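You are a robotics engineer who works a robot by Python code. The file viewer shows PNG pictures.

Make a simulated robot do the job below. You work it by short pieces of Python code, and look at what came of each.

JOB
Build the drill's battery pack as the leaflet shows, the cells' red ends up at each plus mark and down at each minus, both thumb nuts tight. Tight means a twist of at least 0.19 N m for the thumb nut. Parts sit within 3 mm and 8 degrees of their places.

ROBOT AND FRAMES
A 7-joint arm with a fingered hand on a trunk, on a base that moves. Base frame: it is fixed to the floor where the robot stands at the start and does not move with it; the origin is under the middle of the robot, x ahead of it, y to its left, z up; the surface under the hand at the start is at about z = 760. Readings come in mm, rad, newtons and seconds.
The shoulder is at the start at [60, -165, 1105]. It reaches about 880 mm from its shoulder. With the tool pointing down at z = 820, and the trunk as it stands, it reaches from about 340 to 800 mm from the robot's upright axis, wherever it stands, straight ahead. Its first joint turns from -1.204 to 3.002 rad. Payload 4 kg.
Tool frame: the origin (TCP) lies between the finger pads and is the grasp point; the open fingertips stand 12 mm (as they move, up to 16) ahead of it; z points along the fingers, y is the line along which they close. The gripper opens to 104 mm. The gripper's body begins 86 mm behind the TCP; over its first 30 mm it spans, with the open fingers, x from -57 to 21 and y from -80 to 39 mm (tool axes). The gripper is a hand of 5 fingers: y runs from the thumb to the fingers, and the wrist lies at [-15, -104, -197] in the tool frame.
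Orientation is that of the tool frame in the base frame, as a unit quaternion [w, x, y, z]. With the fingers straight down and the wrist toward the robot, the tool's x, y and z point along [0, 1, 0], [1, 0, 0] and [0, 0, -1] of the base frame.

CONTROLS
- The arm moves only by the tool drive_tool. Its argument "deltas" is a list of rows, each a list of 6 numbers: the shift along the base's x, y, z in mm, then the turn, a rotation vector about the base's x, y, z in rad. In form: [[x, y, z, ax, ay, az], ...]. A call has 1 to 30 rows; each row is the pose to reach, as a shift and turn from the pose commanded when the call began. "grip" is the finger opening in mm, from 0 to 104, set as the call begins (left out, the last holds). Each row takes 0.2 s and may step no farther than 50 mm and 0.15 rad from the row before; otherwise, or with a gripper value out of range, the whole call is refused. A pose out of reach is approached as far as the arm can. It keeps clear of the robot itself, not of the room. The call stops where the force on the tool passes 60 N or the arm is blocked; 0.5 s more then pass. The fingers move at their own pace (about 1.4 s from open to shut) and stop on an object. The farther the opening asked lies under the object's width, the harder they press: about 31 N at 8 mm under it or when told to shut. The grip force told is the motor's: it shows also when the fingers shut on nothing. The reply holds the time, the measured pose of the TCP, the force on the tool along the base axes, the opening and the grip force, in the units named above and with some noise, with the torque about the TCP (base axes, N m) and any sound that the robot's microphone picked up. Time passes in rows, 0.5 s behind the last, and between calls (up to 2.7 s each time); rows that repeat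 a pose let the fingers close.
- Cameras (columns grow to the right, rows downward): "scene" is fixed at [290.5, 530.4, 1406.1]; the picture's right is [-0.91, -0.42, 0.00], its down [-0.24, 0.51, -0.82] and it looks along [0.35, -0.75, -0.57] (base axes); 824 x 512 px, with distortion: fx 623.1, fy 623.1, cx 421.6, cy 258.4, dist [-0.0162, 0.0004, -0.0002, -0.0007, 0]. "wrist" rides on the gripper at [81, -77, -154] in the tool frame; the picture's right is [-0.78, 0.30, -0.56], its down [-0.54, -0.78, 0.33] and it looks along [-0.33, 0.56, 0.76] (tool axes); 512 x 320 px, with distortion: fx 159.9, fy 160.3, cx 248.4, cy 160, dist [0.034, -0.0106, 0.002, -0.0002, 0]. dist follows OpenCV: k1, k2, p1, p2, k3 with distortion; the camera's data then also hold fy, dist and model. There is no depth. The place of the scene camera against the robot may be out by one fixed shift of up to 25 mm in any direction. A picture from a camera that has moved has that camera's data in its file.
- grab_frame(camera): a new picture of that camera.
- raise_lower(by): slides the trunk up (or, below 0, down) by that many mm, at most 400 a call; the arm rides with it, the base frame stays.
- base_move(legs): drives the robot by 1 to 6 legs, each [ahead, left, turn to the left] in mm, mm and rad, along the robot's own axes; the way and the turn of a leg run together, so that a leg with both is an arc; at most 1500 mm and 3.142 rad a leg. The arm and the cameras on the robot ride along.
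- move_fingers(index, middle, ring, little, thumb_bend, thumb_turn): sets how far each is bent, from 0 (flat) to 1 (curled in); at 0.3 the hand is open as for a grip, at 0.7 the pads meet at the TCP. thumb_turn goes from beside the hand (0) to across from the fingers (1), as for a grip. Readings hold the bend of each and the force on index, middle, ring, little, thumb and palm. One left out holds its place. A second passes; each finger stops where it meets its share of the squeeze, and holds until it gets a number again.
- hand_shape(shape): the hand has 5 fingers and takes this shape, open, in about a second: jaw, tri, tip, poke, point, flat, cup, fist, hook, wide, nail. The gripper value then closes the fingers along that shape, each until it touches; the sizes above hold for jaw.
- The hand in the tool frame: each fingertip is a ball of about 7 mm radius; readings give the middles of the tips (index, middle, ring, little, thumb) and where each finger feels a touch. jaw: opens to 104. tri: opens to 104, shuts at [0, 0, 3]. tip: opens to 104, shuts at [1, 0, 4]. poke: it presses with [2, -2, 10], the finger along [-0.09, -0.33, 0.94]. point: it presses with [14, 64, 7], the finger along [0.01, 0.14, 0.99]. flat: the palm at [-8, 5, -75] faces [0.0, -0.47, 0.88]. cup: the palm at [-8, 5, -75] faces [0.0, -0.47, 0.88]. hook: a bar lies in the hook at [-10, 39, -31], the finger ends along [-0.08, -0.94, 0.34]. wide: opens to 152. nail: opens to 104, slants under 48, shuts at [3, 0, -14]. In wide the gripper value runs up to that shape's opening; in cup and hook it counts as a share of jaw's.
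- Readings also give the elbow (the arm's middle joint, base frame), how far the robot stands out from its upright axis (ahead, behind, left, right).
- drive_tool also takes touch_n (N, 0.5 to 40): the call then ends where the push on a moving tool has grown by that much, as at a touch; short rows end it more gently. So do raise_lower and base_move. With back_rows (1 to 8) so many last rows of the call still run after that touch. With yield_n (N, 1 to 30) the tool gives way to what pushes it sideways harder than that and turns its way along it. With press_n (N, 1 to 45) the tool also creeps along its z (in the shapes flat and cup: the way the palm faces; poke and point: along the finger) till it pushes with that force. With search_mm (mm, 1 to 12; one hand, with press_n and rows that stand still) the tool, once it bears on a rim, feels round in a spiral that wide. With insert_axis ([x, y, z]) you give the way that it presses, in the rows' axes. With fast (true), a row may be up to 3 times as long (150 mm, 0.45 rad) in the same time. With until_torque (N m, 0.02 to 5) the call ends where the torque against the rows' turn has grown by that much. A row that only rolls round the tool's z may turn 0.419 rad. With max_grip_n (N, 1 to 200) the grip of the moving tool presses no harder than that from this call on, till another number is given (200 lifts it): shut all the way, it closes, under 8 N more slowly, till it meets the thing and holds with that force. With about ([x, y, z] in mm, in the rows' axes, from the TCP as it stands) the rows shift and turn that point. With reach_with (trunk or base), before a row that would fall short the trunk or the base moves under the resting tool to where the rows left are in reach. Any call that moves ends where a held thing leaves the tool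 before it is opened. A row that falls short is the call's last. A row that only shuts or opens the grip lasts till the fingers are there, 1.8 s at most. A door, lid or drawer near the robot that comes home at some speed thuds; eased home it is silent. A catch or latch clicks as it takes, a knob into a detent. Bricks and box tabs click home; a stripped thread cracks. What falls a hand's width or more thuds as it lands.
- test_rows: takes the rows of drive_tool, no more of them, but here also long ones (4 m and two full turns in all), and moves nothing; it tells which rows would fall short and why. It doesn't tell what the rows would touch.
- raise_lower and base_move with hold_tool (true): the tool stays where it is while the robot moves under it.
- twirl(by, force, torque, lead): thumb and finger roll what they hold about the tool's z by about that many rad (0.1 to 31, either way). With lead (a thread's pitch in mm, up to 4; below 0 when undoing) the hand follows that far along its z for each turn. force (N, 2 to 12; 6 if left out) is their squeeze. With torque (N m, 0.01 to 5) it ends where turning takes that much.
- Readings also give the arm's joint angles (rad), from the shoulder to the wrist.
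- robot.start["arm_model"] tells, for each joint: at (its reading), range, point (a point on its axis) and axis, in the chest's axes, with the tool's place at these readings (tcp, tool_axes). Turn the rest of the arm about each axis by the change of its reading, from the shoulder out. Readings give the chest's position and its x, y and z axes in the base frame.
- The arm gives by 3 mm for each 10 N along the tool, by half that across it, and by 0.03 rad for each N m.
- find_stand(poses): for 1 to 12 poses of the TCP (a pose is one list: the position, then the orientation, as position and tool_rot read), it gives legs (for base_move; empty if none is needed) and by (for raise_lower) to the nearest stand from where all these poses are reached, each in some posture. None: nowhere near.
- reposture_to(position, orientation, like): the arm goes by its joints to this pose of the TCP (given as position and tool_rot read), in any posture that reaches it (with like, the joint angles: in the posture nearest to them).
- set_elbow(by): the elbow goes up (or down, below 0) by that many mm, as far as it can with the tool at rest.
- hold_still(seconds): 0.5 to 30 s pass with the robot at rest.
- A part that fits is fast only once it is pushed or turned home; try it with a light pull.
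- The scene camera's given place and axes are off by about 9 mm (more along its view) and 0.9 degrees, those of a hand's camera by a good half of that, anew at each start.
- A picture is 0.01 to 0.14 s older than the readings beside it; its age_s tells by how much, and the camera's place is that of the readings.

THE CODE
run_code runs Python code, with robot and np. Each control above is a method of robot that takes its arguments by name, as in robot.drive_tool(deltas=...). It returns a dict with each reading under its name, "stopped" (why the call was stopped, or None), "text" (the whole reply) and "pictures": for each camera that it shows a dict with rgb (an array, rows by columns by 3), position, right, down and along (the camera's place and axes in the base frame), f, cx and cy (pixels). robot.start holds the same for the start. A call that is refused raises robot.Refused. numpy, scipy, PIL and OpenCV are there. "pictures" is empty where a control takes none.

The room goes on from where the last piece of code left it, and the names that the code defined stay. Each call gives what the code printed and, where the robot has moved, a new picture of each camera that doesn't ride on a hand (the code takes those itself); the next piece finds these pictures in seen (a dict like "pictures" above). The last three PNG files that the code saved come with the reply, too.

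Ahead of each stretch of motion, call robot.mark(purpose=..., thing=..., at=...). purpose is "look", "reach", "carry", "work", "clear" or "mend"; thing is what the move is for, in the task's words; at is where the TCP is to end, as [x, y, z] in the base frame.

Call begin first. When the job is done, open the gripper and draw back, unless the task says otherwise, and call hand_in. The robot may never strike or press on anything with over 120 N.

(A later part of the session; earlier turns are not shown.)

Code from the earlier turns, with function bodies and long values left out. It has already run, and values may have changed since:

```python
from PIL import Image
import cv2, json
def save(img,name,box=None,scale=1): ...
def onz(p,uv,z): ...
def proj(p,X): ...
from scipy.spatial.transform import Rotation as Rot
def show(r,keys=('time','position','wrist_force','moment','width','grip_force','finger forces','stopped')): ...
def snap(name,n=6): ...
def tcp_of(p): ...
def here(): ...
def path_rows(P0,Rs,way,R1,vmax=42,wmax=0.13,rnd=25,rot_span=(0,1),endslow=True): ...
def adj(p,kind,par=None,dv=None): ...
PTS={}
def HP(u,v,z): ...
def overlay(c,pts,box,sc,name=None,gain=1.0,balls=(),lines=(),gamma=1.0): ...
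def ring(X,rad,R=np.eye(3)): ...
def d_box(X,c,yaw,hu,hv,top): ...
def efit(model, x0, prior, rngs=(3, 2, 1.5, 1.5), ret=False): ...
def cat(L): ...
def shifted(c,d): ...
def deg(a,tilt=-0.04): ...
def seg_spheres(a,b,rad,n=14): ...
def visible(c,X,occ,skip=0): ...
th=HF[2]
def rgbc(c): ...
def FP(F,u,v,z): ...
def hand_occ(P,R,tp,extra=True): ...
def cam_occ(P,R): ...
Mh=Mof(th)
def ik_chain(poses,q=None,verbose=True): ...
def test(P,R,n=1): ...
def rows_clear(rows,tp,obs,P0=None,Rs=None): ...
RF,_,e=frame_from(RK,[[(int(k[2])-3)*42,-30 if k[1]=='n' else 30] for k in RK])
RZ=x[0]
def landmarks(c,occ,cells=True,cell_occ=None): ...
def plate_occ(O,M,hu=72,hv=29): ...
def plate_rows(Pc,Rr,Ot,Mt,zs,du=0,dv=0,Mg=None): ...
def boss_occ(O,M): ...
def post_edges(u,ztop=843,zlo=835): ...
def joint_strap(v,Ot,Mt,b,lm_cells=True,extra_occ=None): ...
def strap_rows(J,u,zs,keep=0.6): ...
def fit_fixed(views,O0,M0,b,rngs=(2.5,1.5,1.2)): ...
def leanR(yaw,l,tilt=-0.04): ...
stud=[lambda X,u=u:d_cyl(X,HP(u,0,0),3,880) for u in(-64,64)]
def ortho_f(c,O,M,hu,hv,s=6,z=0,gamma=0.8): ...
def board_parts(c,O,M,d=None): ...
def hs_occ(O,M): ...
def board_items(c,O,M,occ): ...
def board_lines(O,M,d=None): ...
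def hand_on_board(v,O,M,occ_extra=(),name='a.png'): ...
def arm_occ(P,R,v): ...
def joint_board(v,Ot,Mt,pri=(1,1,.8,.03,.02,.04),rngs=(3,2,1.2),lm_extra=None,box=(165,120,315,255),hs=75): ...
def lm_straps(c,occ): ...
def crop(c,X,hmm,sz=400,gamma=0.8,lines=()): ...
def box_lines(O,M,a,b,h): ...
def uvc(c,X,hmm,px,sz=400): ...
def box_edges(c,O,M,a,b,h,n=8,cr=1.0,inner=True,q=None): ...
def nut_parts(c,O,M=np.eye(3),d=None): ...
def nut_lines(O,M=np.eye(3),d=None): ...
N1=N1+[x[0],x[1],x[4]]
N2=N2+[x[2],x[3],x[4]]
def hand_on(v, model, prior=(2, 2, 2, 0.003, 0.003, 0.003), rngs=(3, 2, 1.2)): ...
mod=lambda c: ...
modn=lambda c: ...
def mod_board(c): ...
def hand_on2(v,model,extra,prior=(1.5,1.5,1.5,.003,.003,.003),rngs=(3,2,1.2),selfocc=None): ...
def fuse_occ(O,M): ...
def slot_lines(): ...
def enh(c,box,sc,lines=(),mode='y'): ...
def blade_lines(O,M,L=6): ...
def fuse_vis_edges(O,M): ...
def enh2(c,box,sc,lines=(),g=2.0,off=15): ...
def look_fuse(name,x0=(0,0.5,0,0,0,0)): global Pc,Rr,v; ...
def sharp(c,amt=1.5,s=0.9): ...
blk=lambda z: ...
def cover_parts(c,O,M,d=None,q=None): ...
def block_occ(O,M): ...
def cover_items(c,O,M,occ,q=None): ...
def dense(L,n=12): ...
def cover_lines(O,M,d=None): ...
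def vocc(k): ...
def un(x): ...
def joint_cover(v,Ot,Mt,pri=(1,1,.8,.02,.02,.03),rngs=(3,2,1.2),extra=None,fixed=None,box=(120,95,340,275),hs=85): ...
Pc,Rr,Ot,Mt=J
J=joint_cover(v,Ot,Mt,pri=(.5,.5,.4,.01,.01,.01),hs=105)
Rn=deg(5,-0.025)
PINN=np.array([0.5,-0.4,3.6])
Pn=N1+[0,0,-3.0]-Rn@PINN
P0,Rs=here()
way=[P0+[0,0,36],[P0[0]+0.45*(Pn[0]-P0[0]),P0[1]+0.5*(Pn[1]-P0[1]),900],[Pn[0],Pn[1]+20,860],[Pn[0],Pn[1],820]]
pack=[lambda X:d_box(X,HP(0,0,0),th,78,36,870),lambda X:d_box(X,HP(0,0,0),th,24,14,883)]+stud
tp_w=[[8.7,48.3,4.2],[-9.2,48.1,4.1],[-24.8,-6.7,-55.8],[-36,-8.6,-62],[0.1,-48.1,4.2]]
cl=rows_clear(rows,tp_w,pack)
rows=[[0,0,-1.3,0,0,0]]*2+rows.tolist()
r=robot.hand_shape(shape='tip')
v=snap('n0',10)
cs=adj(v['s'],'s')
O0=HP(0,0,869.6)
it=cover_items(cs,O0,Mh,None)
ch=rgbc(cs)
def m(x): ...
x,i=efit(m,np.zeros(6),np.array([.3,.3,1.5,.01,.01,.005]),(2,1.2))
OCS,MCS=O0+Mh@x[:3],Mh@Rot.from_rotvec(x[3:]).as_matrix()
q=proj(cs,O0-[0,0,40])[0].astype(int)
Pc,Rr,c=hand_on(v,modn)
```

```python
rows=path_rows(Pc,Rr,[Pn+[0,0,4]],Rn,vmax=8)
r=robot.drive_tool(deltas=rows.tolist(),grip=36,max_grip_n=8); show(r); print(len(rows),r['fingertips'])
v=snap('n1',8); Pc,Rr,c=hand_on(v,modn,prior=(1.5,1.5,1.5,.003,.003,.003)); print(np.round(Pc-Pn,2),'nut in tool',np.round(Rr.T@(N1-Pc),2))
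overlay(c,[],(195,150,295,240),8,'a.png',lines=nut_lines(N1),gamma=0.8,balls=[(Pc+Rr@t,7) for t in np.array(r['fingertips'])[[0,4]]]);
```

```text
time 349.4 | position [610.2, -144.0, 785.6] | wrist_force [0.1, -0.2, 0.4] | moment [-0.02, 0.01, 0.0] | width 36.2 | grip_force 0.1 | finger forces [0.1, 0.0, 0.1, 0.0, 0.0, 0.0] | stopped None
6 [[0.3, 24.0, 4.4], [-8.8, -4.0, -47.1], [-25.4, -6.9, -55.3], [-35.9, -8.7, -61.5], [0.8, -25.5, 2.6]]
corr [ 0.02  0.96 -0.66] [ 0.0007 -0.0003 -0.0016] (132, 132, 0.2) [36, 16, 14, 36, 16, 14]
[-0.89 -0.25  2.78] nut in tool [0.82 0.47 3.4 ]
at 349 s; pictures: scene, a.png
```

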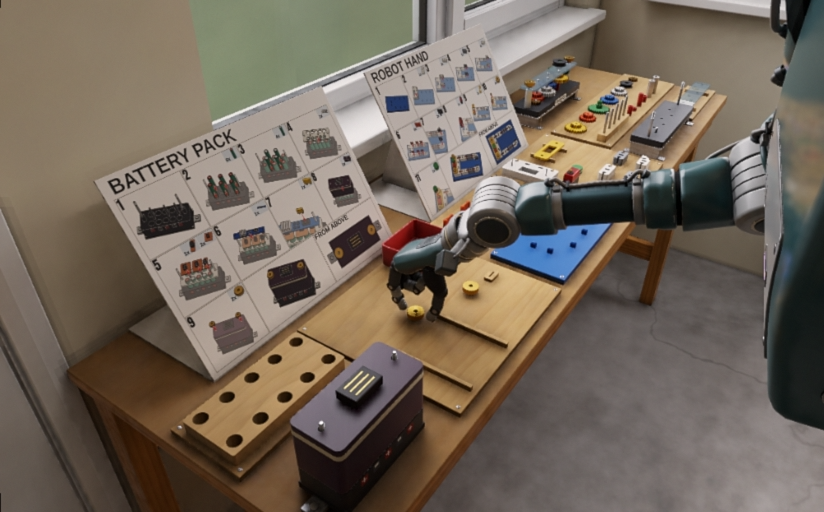

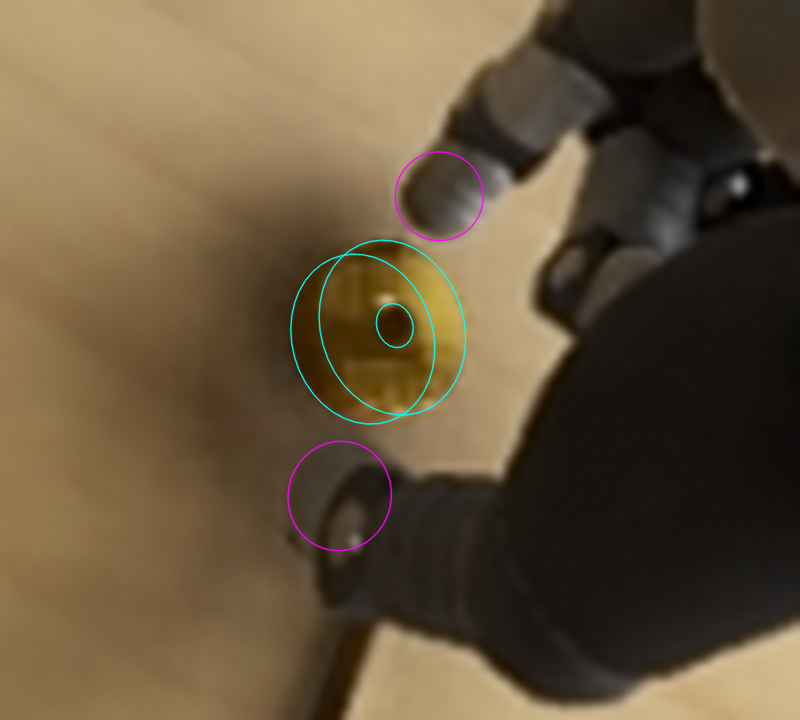

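```python
d=Pn-Pc
r=robot.drive_tool(deltas=[list(d*[1,1,0.6])+[0,0,0]]+[list(d)+[0,0,0]]*4,grip=16,max_grip_n=8); show(r); print(r['fingertips'])
v=snap('n2',8); Pc,Rr,c=hand_on(v,lambda c:nut_parts(c,N2),prior=(1,1,1,.002,.002,.002)); print(np.round(Pc-Pn,2),'nut in tool',np.round(Rr.T@(N1-Pc),2))
overlay(c,[],(195,150,295,240),8,'a.png',lines=nut_lines(N1),gamma=0.8,balls=[(Pc+Rr@t,7) for t in np.array(r['fingertips'])[[0,4]]]);
```

```text
time 350.9 | position [611.7, -144.0, 783.9] | wrist_force [-0.3, -0.1, 1.2] | moment [-0.01, 0.03, -0.01] | width 18.9 | grip_force 7.9 | finger forces [7.4, 0.0, 0.0, 0.0, 7.4, 0.0] | stopped None
   >> mean force: [-0.05, 0.04, 0.33] / touch: [[1.0, 10.4, 4.1], -, -, -, [-0.3, -12.7, 2.8]]
[[0.9, 15.8, 4.6], [-8.9, -4.2, -54.1], [-24.5, -7.3, -60.6], [-36.0, -8.2, -67.5], [-0.2, -18.8, 3.3]]
corr [-0.5   0.9  -0.58] [ 0.0008  0.0002 -0.0003] (66, 66, 0.15) [36, 16, 14]
[-0.16 -0.13  0.11] nut in tool [ 0.65 -0.18  0.72]
at 351 s; pictures: scene, a.png
```

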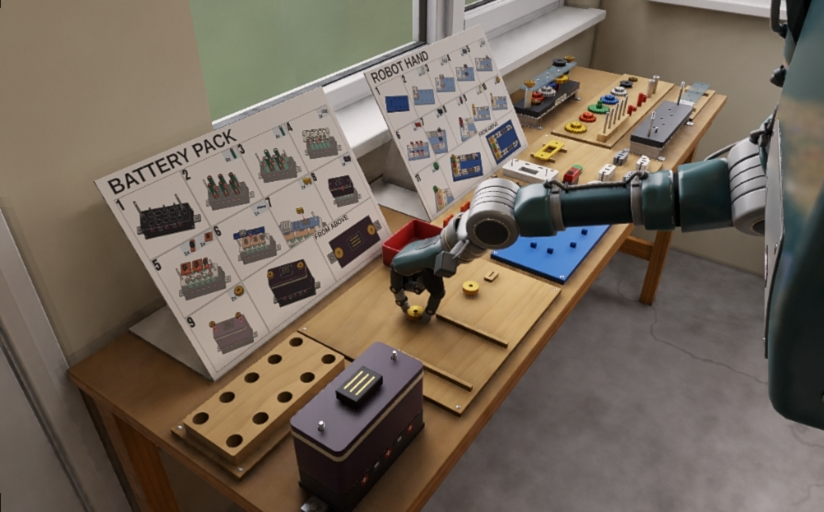

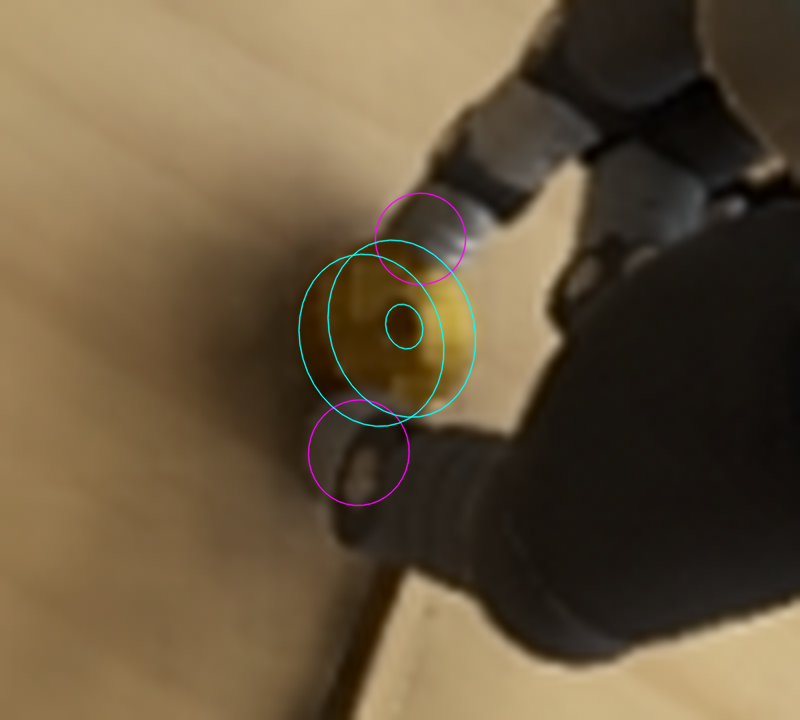

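```python
OtN=np.array([0.6,-0.5,0.7]); MtN=Rr.T@np.eye(3)
Rg=Rot.from_rotvec([0,0,np.radians(40)]).as_matrix()@Rr; Pg=HP(-64,0,898)-Rg@OtN; print(Pg)
way=[Pc+[0,0,45],[Pc[0]-12,Pc[1]+75,908],[Pg[0],Pg[1],914],Pg]
rows=path_rows(Pc,Rr,way,Rg,vmax=34,rnd=35,rot_span=(0.1,0.85))
cl=rows_clear(rows,r['fingertips'],pack,Pc,Rr); print(len(rows),cl); assert min(cl)>6
robot.mark(purpose='carry',thing='thumb nut',at=list(np.round(Pg-[0,0,5],1)))
r=robot.drive_tool(deltas=rows.tolist()); show(r); print(r['fingertips'])
def nut_occ(O,M):
    g=np.array([[rr*np.cos(a),rr*np.sin(a),z] for rr in(4,9.5) for a in np.linspace(0,2*np.pi,12,endpoint=False) for z in(-2.5,-6,-10)]); return O+g@M.T,np.full(len(g),5.)
def joint_nut(v,Ot,Mt,u,pri=(.7,.7,.5,.03,.03),rngs=(2.5,1.5,1.2),others=()):
    P,R=tcp_of(v['w']); cw=adj(v['w'],'w'); cs=adj(v['s'],'s'); tp=v['r']['fingertips']
    occ=hand_occ(P,R,tp); occs=cat([occ,cam_occ(P,R),arm_occ(P,R,v)]); O,M=P+R@Ot,R@Mt
    oc2=cat([occ,nut_occ(O,M)]+[seg_spheres(HP(s,0,871),HP(s,0,878),4.5,3) for s in(-64,64)]+list(others))
    body=cat([plate_occ(OCS-MCS[:,2]*z,MCS,80,38) for z in(0,15,30,45,58,68)]+[block_occ(OCS,MCS)])
    LM=landmarks(cw,cat([oc2,body]),False); qw=MCS.T@(cw['position']-OCS); chw,chs=rgbc(cw),rgbc(cs)
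    ic=cover_items(cw,OCS,MCS,oc2,qw); ic[2][:]=False; ic[3][:]=False; ic[7][:]=False
    LM+=[(chw,*[e[k] for e in p_],6) for p_,k in zip(cover_parts(cw,OCS,MCS,q=qw),ic) if k.any()]
    iw=[visible(cw,p_[0],occ) for p_ in nut_parts(cw,O,M)]; isn=[visible(cs,p_[0],occs) for p_ in nut_parts(cs,O,M)]
    def pose(x):
        Q=Rot.from_rotvec(x[3:6]).as_matrix(); return cw['position']+x[:3]+Q@(P-cw['position']),Q@R,Ot+x[6:9],Rot.from_rotvec([x[9],x[10],0]).as_matrix()@Mt
    def m(x):
        c=shifted(cw,x[:6]); Pc,Rr,o_,m_=pose(x); O,M=Pc+Rr@o_,Rr@m_
        out=[(c,*l) for l in LM]
        for cc,ch,it in((c,chw,iw),(cs,chs,isn)): out+=[(cc,ch,*[e[k] for e in p_],5) for p_,k in zip(nut_parts(cc,O,M),it) if k.any()]
        return out
    x,i=efit(m,np.zeros(11),np.array([1.5,1.5,1.5,.003,.003,.003,*pri]),rngs)
    Pc,Rr,o_,m_=pose(x); O,M=Pc+Rr@o_,Rr@m_
    print('hand corr',np.round(Pc-P,2),np.round(x[3:6],4),i,'n lm',[len(l[1]) for l in LM],[int(k.sum()) for k in iw],[int(k.sum()) for k in isn])
    print('in tool',np.round(o_,2),'axis',np.round(m_[:,2],3),'| top vs stud',np.round(Mh.T@(O-HP(u,0,0)),2),'axis',np.round(Mh.T@M[:,2],3),'bottom',np.round(Mh.T@(O-13.3*M[:,2]-HP(u,0,0)),2))
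    c=shifted(cw,x[:6]); Ls=nut_lines(O,M)+[ring(HP(u,0,879.5),2.5),ring(HP(u,0,870.4),3)]+cover_lines(OCS,MCS)[:2]; q=proj(cs,O-[0,0,10])[0].astype(int)
    save(np.vstack([np.hstack([overlay(c,[],(205,160,280,220),10,lines=l,gamma=0.65),overlay(cs,[],(q[0]-37,q[1]-30,q[0]+38,q[1]+30),10,lines=l,gamma=0.65)]) for l in(Ls,[])]),'a.png')
    return Pc,Rr,o_,m_
v=snap('n3',12); J=joint_nut(v,OtN,MtN,-64)
```

```text
[572.73092348 172.79550688 898.71484813]
16 [99.0, 99.0, 99.0, 99.0, 99.0, 99.0, 75.3, 49.2, 32.7, 23.8, 20.8, 17.2, 17.7, 18.3, 21.2, 12.8]
time 353.2 | position [593.5, -26.4, 909.8] | wrist_force [-0.4, 0.4, 0.2] | moment [0.06, -0.01, 0.0] | width 16.9 | grip_force 0.0 | finger forces [0.0, 0.1, 0.1, 0.1, 0.0, 0.0] | stopped stopped in row 10: the held thing left the tool; the commanded pose is now the measured one
   >> heard: thud / stopped in row 10: the held thing left the tool; the commanded pose is now the measured one
[[-0.5, 15.5, 3.9], [-7.2, -4.0, -48.6], [-25.2, -7.7, -56.1], [-35.9, -7.8, -62.2], [0.0, -15.8, 2.6]]
hand corr [-0.71 -0.21  2.24] [-0.0026 -0.0028 -0.0033] (397, 485, 0.17) n lm [200, 60, 28, 40, 24, 24] [27, 16, 9] [28, 16, 13]
in tool [ 1.02 -1.01  0.61] axis [ 0.007  0.046 -0.999] | top vs stud [190.24  51.9  910.55] axis [-0.02   0.008  1.   ] bottom [190.51  51.79 897.26]
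at 353 s; pictures: scene, a.png
```

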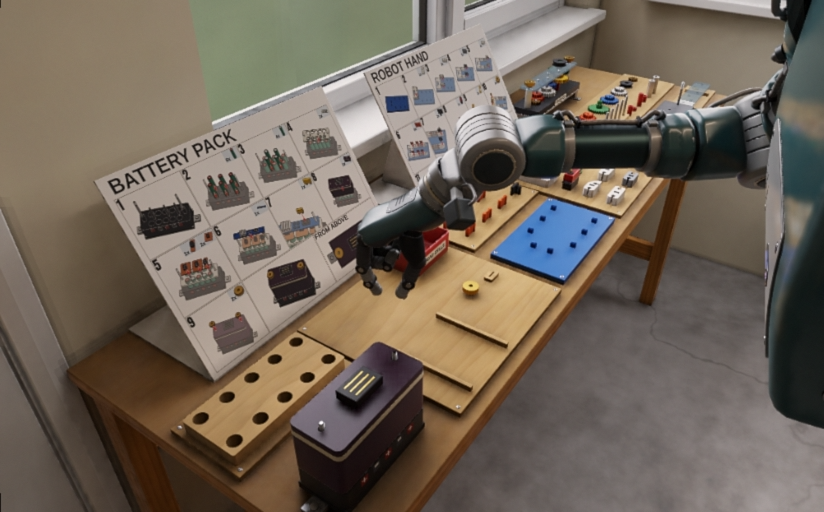

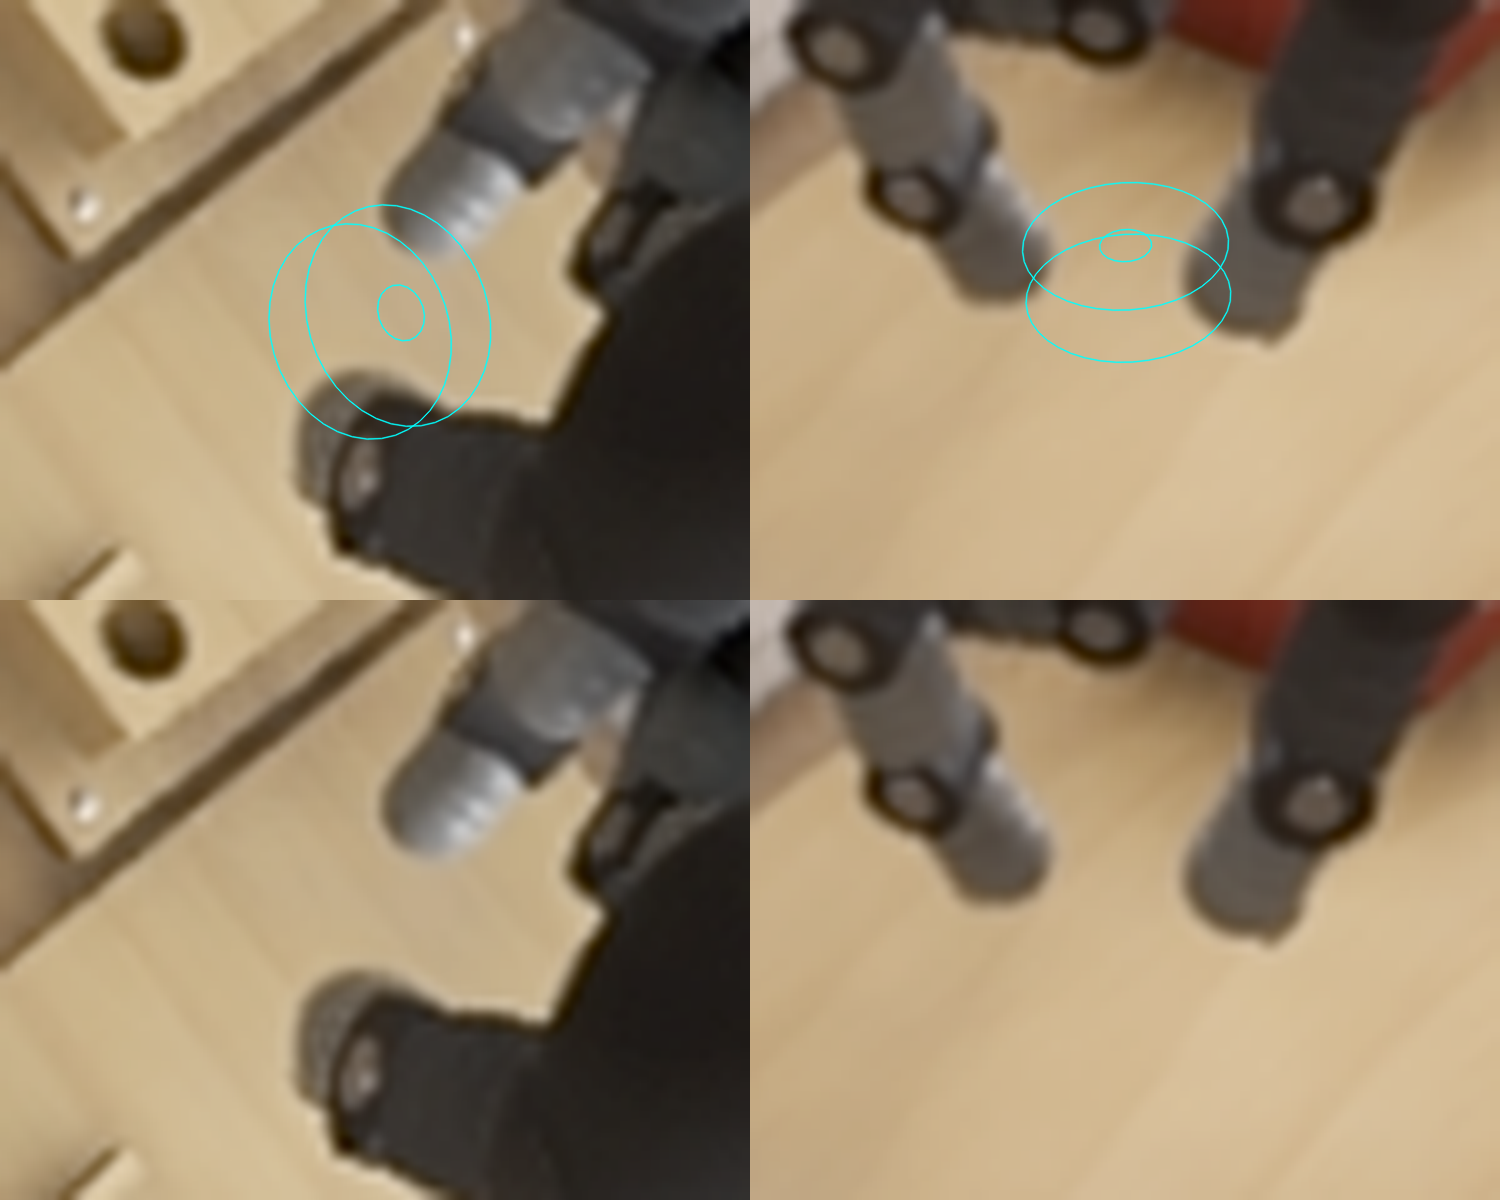

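```python
v=snap('n4',6)
Image.fromarray((255*(v['s']['rgb']/255)**0.75).astype(np.uint8)).resize((1648,1024),Image.LANCZOS).save('b.png')
Image.fromarray((255*(v['w']['rgb']/255)**0.75).astype(np.uint8)).resize((1792,1120),Image.LANCZOS).save('c.png')
print(r['text'])
```

```text
time: 353.2
position: [593.5, -26.4, 909.8]
tool_rot: [0.011, 0.602, 0.799, 0.01]
wrist_force: [-0.4, 0.4, 0.2]
moment: [0.06, -0.01, 0.0]
width: 16.9
grip_force: 0.0
shape: tip
bend: [0.64, 0.93, 0.95, 0.96, 0.64, 1.0]
finger forces: [0.0, 0.1, 0.1, 0.1, 0.0, 0.0]
fingertips: [[-0.5, 15.5, 3.9], [-7.2, -4.0, -48.6], [-25.2, -7.7, -56.1], [-35.9, -7.8, -62.2], [0.0, -15.8, 2.6]]
joint angles: [-0.105, 0.887, -0.258, 2.032, 0.613, -0.932, 0.291]
elbow: [205.1, -210.2, 1116.3]
joints allow a turn about the tool's z of: [2.269, -3.491]
trunk travel left (down, up): [-830.0, 80.0]
robot x, y, heading: [151.2, 215.6, -0.003]
stands out: [489.0, 240.0, 240.0, 510.0]
chest position: [149.7, 210.1, 1334.0]
chest axes: [[1.0, -0.0004, -0.0008], [0.0004, 1.0, 0.0039], [0.0008, -0.0039, 1.0]]
heard: thud
stopped in row 10: the held thing left the tool; the commanded pose is now the measured one
at 353 s; pictures: b.png, c.png
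```

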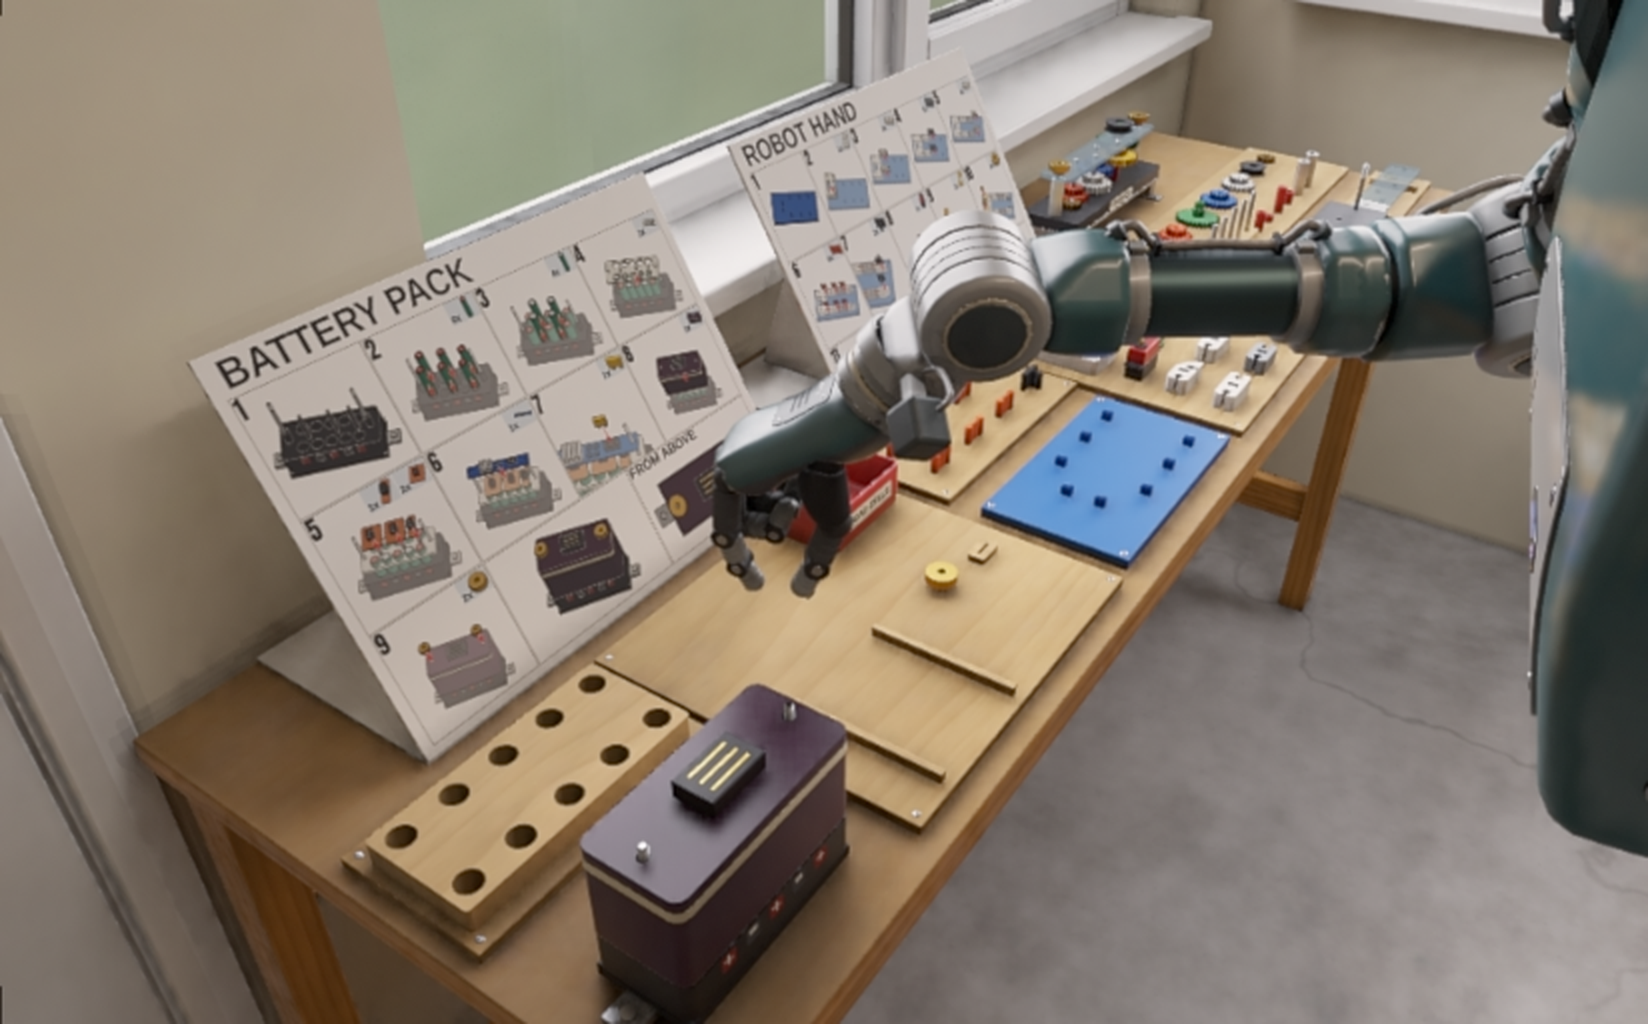

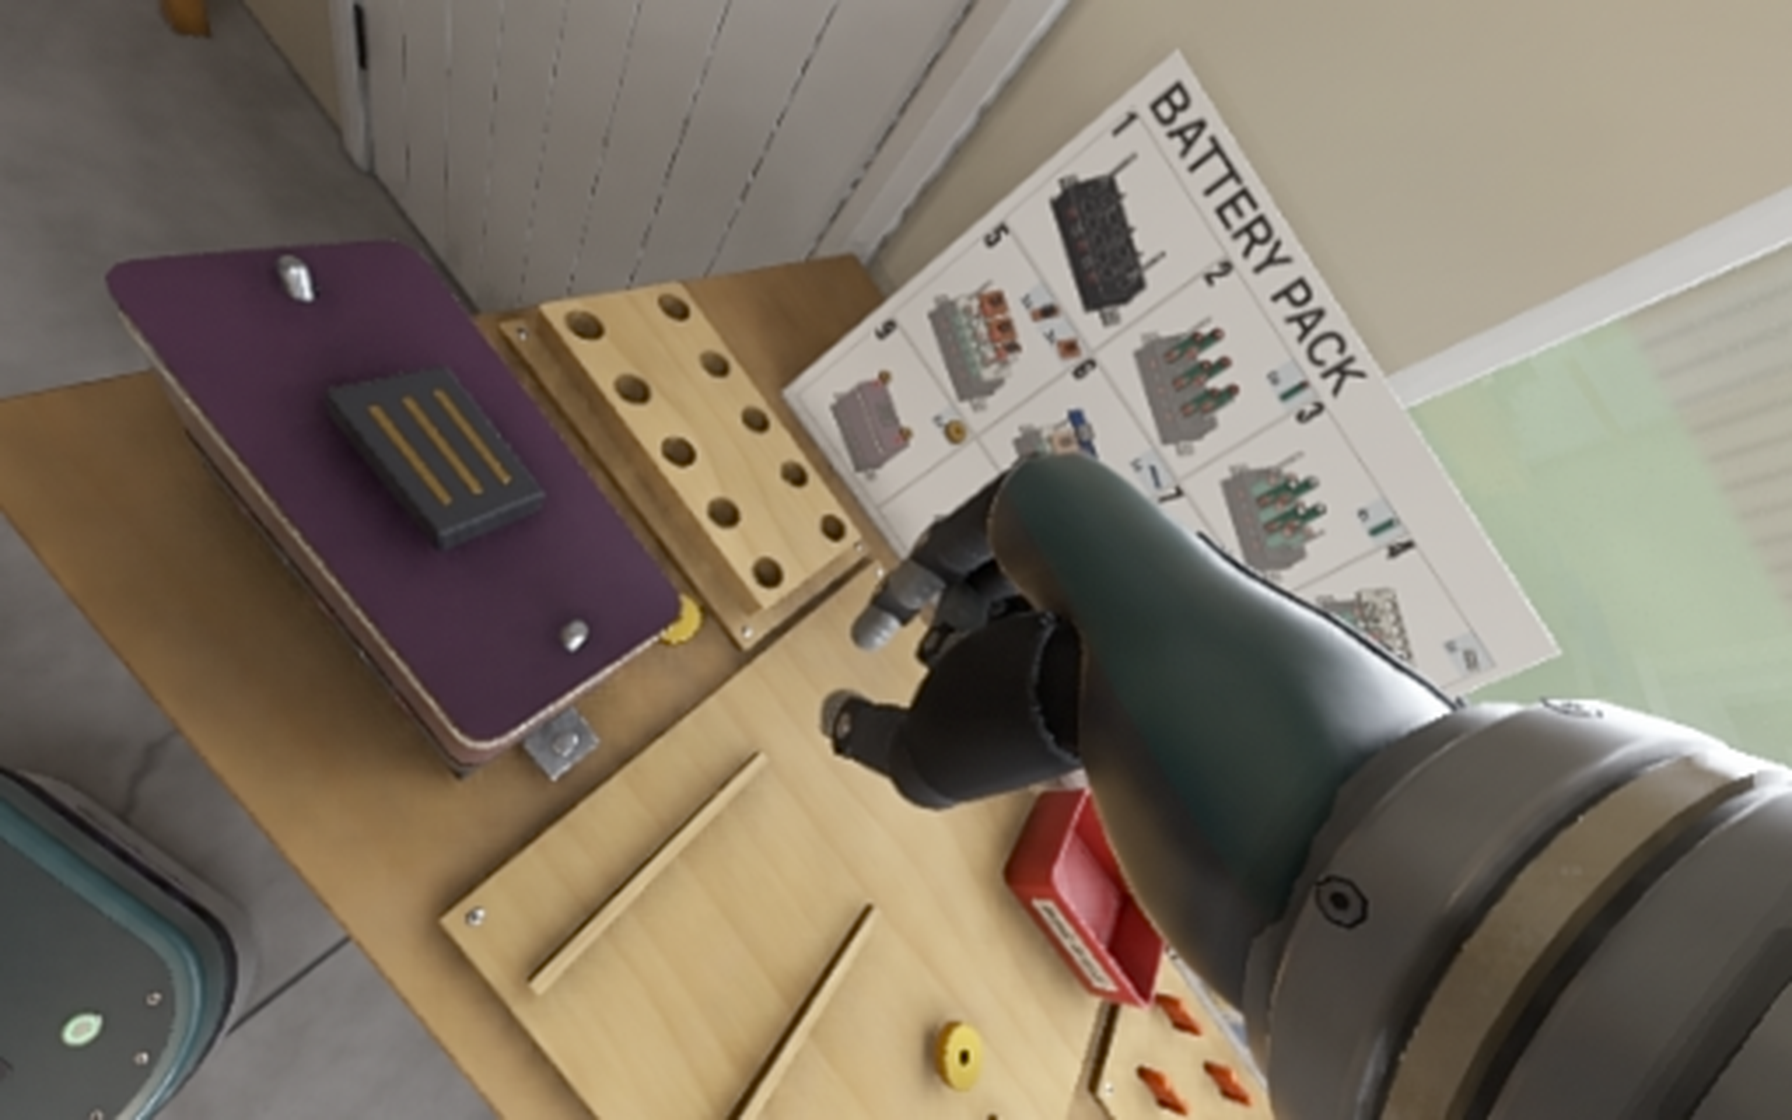

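```python
v=snap('n4',24); P,R=tcp_of(v['w']); cw=adj(v['w'],'w'); cs=adj(v['s'],'s')
occ=hand_occ(P,R,r['fingertips']); qw=MCS.T@(cw['position']-OCS); ic=cover_items(cw,OCS,MCS,occ,qw); ic[2][:]=False; ic[3][:]=False; ic[7][:]=False
LM=landmarks(cw,occ,False)+[(rgbc(cw),*[e[k] for e in p_],6) for p_,k in zip(cover_parts(cw,OCS,MCS,q=qw),ic) if k.any()]+[(rgbc(cw),*p_,5) for p_ in nut_parts(cw,N2)]
x,i=efit(lambda x:[(shifted(cw,x),*l) for l in LM],np.zeros(6),np.array([1.5,1.5,1.5,.003,.003,.003]),(3,2,1.2)); c4=shifted(cw,x); print(np.round(x,3),i)
Q=Rot.from_rotvec(x[3:6]).as_matrix(); Pc,Rr=cw['position']+x[:3]+Q@(P-cw['position']),Q@R
for z in (760,768,773.5): X=onz(c4,np.array([[193.5,176.5]]),z)[0]; print(z,np.round(X,1),np.round(Mh.T@(X-HP(0,0,0)),1))
a=overlay(c4,[],(175,158,215,198),18,gamma=0.7)
O_=HP(70,65,773.5); b=cv2.resize(ortho_f(c4,O_,Mh,50,50,7),(720,720))
save(np.hstack([a,b]),'a.png')
print('rack',RF,RZ, np.round(Mh.T@(PTS['scr_rack']-HP(0,0,0)),1))
```

```text
[-1.029  0.085  0.508 -0.001 -0.005 -0.002] (437, 442, 0.17)
760 [627.6  26.1 760. ] [ 71.8  79.  760. ]
768 [624.   26.2 768. ] [ 72.2  75.5 768. ]
773.5 [621.6  26.3 773.5] [ 72.5  73.1 773.5]
rack [715.0392613   88.58382635  -0.16480733] 788.6456615891742 [100.9 103.6 767.8]
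at 353 s; pictures: a.png
```

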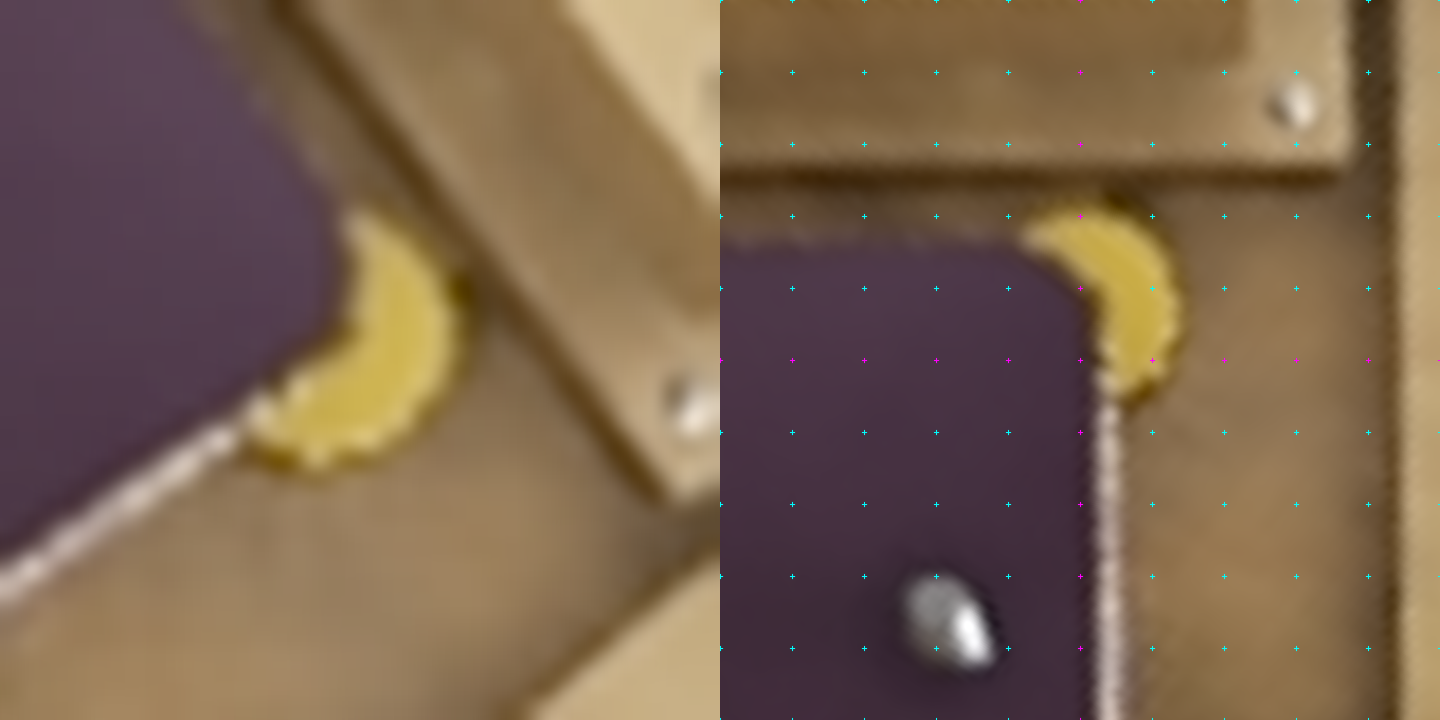

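```python
cpt=np.array([[352,222],[410,240],[448,290],[452,345],[425,410],[375,455],[318,468],[265,450]])/18+[175,158]-0.5
for z in (768.5,773.5):
    X=onz(c4,cpt,z)[:,:2]; A=np.c_[2*X,np.ones(len(X))]; s=np.linalg.lstsq(A,(X**2).sum(1),rcond=None)[0]; print(z,s[:2],np.sqrt(s[2]+s[:2]@s[:2]),np.round(Mh.T@(np.r_[s[:2],z]-HP(0,0,0)),1))
N1b=np.r_[s[:2],773.5]
pk=[lambda X:d_box(X,HP(0,0,0),th,78,36,870.5),lambda X:d_box(X,HP(0,0,0),th,24,14,883.5)]+stud
rk=[lambda X:d_box(X,FP(RF,0,0,0),RF[2],100,45,788.7),lambda X:d_box(X,FP(RF,0,0,0),RF[2],108,57,768)]
print(np.round(Mh.T@(FP(RF,0,0,0)-HP(0,0,0)),1))
Rq=deg(90,-0.025); PINT=np.array([0,-0.5,3.6])
Pq=N1b+[0,0,-3.2]-Rq@PINT; print(Pq)
tp_t=[[9.3,25,3.9],[-9.3,25,3.5],[-25.3,-7.2,-56],[-37,-7.6,-61.8],[0.2,-25.6,2.9]]
tp_o=[[8,59,3.9],[-9.3,59,3.5],[-25.3,-7.2,-56],[-37,-7.6,-61.8],[0.2,-60,2.9]]
for nm,PP,tp in(('grasp',Pq,tp_t),('open',Pq+[0,0,45],tp_o)):
    C,Rr_=hand_occ(PP,Rq,tp); C2,R2=cam_occ(PP,Rq)
    print(nm,[round(float((f(C)-Rr_+1.5).min()),1) for f in pk+rk],[round(float((f(C2)-R2).min()),1) for f in pk])
way=[Pq+Mh@[8,3,125],Pq+[0,0,45]]
rows=path_rows(Pc,Rr,way,Rq,vmax=30,wmax=0.145,rnd=30,rot_span=(0,0.7)); print(len(rows),rows_clear(rows,r['fingertips'],pk,Pc,Rr))
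test(Pq,Rq); ik_chain([(Pq+[0,0,125],Rq),(Pq,Rq),(HP(64,0,900),Rq),(HP(64,0,895),deg(45))]);
```

```text
768.5 [623.04384568  27.98846284] 13.645598730672887 [ 70.6  74.2 768.5]
773.5 [620.8561175   28.05579692] 13.413392001491728 [ 70.9  72.  773.5]
[ -4.3 155.    0. ]
[620.92351098  28.46007122 773.91137376]
grasp [10.5, 38.0, 101.9, 43.5, 14.7, 9.9] [92.6, 131.3, 212.9, 97.4]
open [16.5, 38.6, 89.0, 51.5, 33.2, 44.6] [126.0, 154.8, 229.7, 127.1]
15 [54.4, 51.0, 46.9, 42.3, 37.7, 33.3, 30.0, 28.9, 29.2, 28.5, 26.9, 25.5, 24.1, 23.0, 22.3]
every row is in reach
fingertips at the last pose, as now bent (base frame): [[624.0, 41.0, 771.0], [628.0, 19.0, 822.0], [644.0, 13.0, 830.0], [655.0, 10.0, 837.0], [619.0, 10.0, 771.0]]
[621.  28. 899.] [ 0.46  0.87 -0.7   1.58  1.55 -1.13 -1.13] err 0.0 margin 0.88 elbow [ 324. -202. 1136.] wrist [ 618.  -82. 1094.]
[621.  28. 774.] [ 0.38  0.66 -0.68  1.22  1.5  -1.05 -1.43] err 0.0 margin 0.96 elbow [ 326. -149. 1083.] wrist [618. -82. 969.]
[551.  47. 900.] [ 0.27  0.98 -0.66  1.85  1.49 -1.02 -1.01] err 0.0 margin 0.67 elbow [ 276. -226. 1146.] wrist [ 548.  -64. 1095.]
[551.  47. 895.] [ 0.09  1.07 -0.7   2.09  0.67 -0.71  0.27] err 0.0 margin 0.42 elbow [ 240. -243. 1162.] wrist [ 468.  -31. 1088.]
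at 353 s; pictures: scene
```

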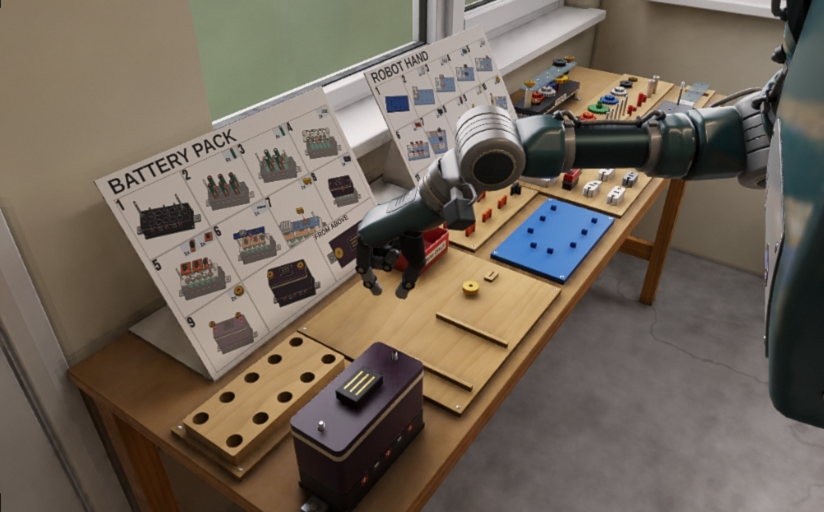

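```python
robot.mark(purpose='mend',thing='thumb nut',at=list(np.round(Pq,1)))
r=robot.hand_shape(shape='tri'); show(r)
way=[Pq+Mh@[8,3,125],Pq+[0,0,28]]
rows=path_rows(Pc,Rr,way,Rq,vmax=30,wmax=0.145,rnd=30,rot_span=(0,0.7)); cl=rows_clear(rows,tp_o,pk,Pc,Rr); print(len(rows),min(cl)); assert min(cl)>8
r=robot.drive_tool(deltas=rows.tolist(),grip=40,max_grip_n=10); show(r); print(r['fingertips'])
v=snap('n5',12); P,R=tcp_of(v['w']); cw=adj(v['w'],'w')
save(np.hstack([overlay(cw,[],(195,155,285,235),9,lines=l,gamma=0.7) for l in (nut_lines(N1b),[])]),'a.png')
overlay(cw,[],(0,0,512,320),3,'b.png',gamma=0.7);
```

```text
time 354.2 | position [594.4, -26.8, 910.2] | wrist_force [0.5, 1.1, 0.8] | moment [-0.03, -0.02, -0.04] | width 94.2 | grip_force 0.0 | finger forces [0.0, 0.0, 0.0, 0.0, 0.1, 0.0] | stopped None
15 16.5
time 358.0 | position [621.7, 25.6, 801.6] | wrist_force [-0.3, -0.3, 0.4] | moment [0.01, 0.0, -0.01] | width 40.3 | grip_force 0.1 | finger forces [0.0, 0.0, 0.0, 0.0, 0.1, 0.0] | stopped None
[[9.5, 27.1, 4.5], [-9.4, 27.5, 3.6], [-25.0, -7.2, -54.2], [-35.7, -7.8, -60.6], [0.0, -28.1, 3.1]]
at 358 s; pictures: scene, a.png, b.png
```

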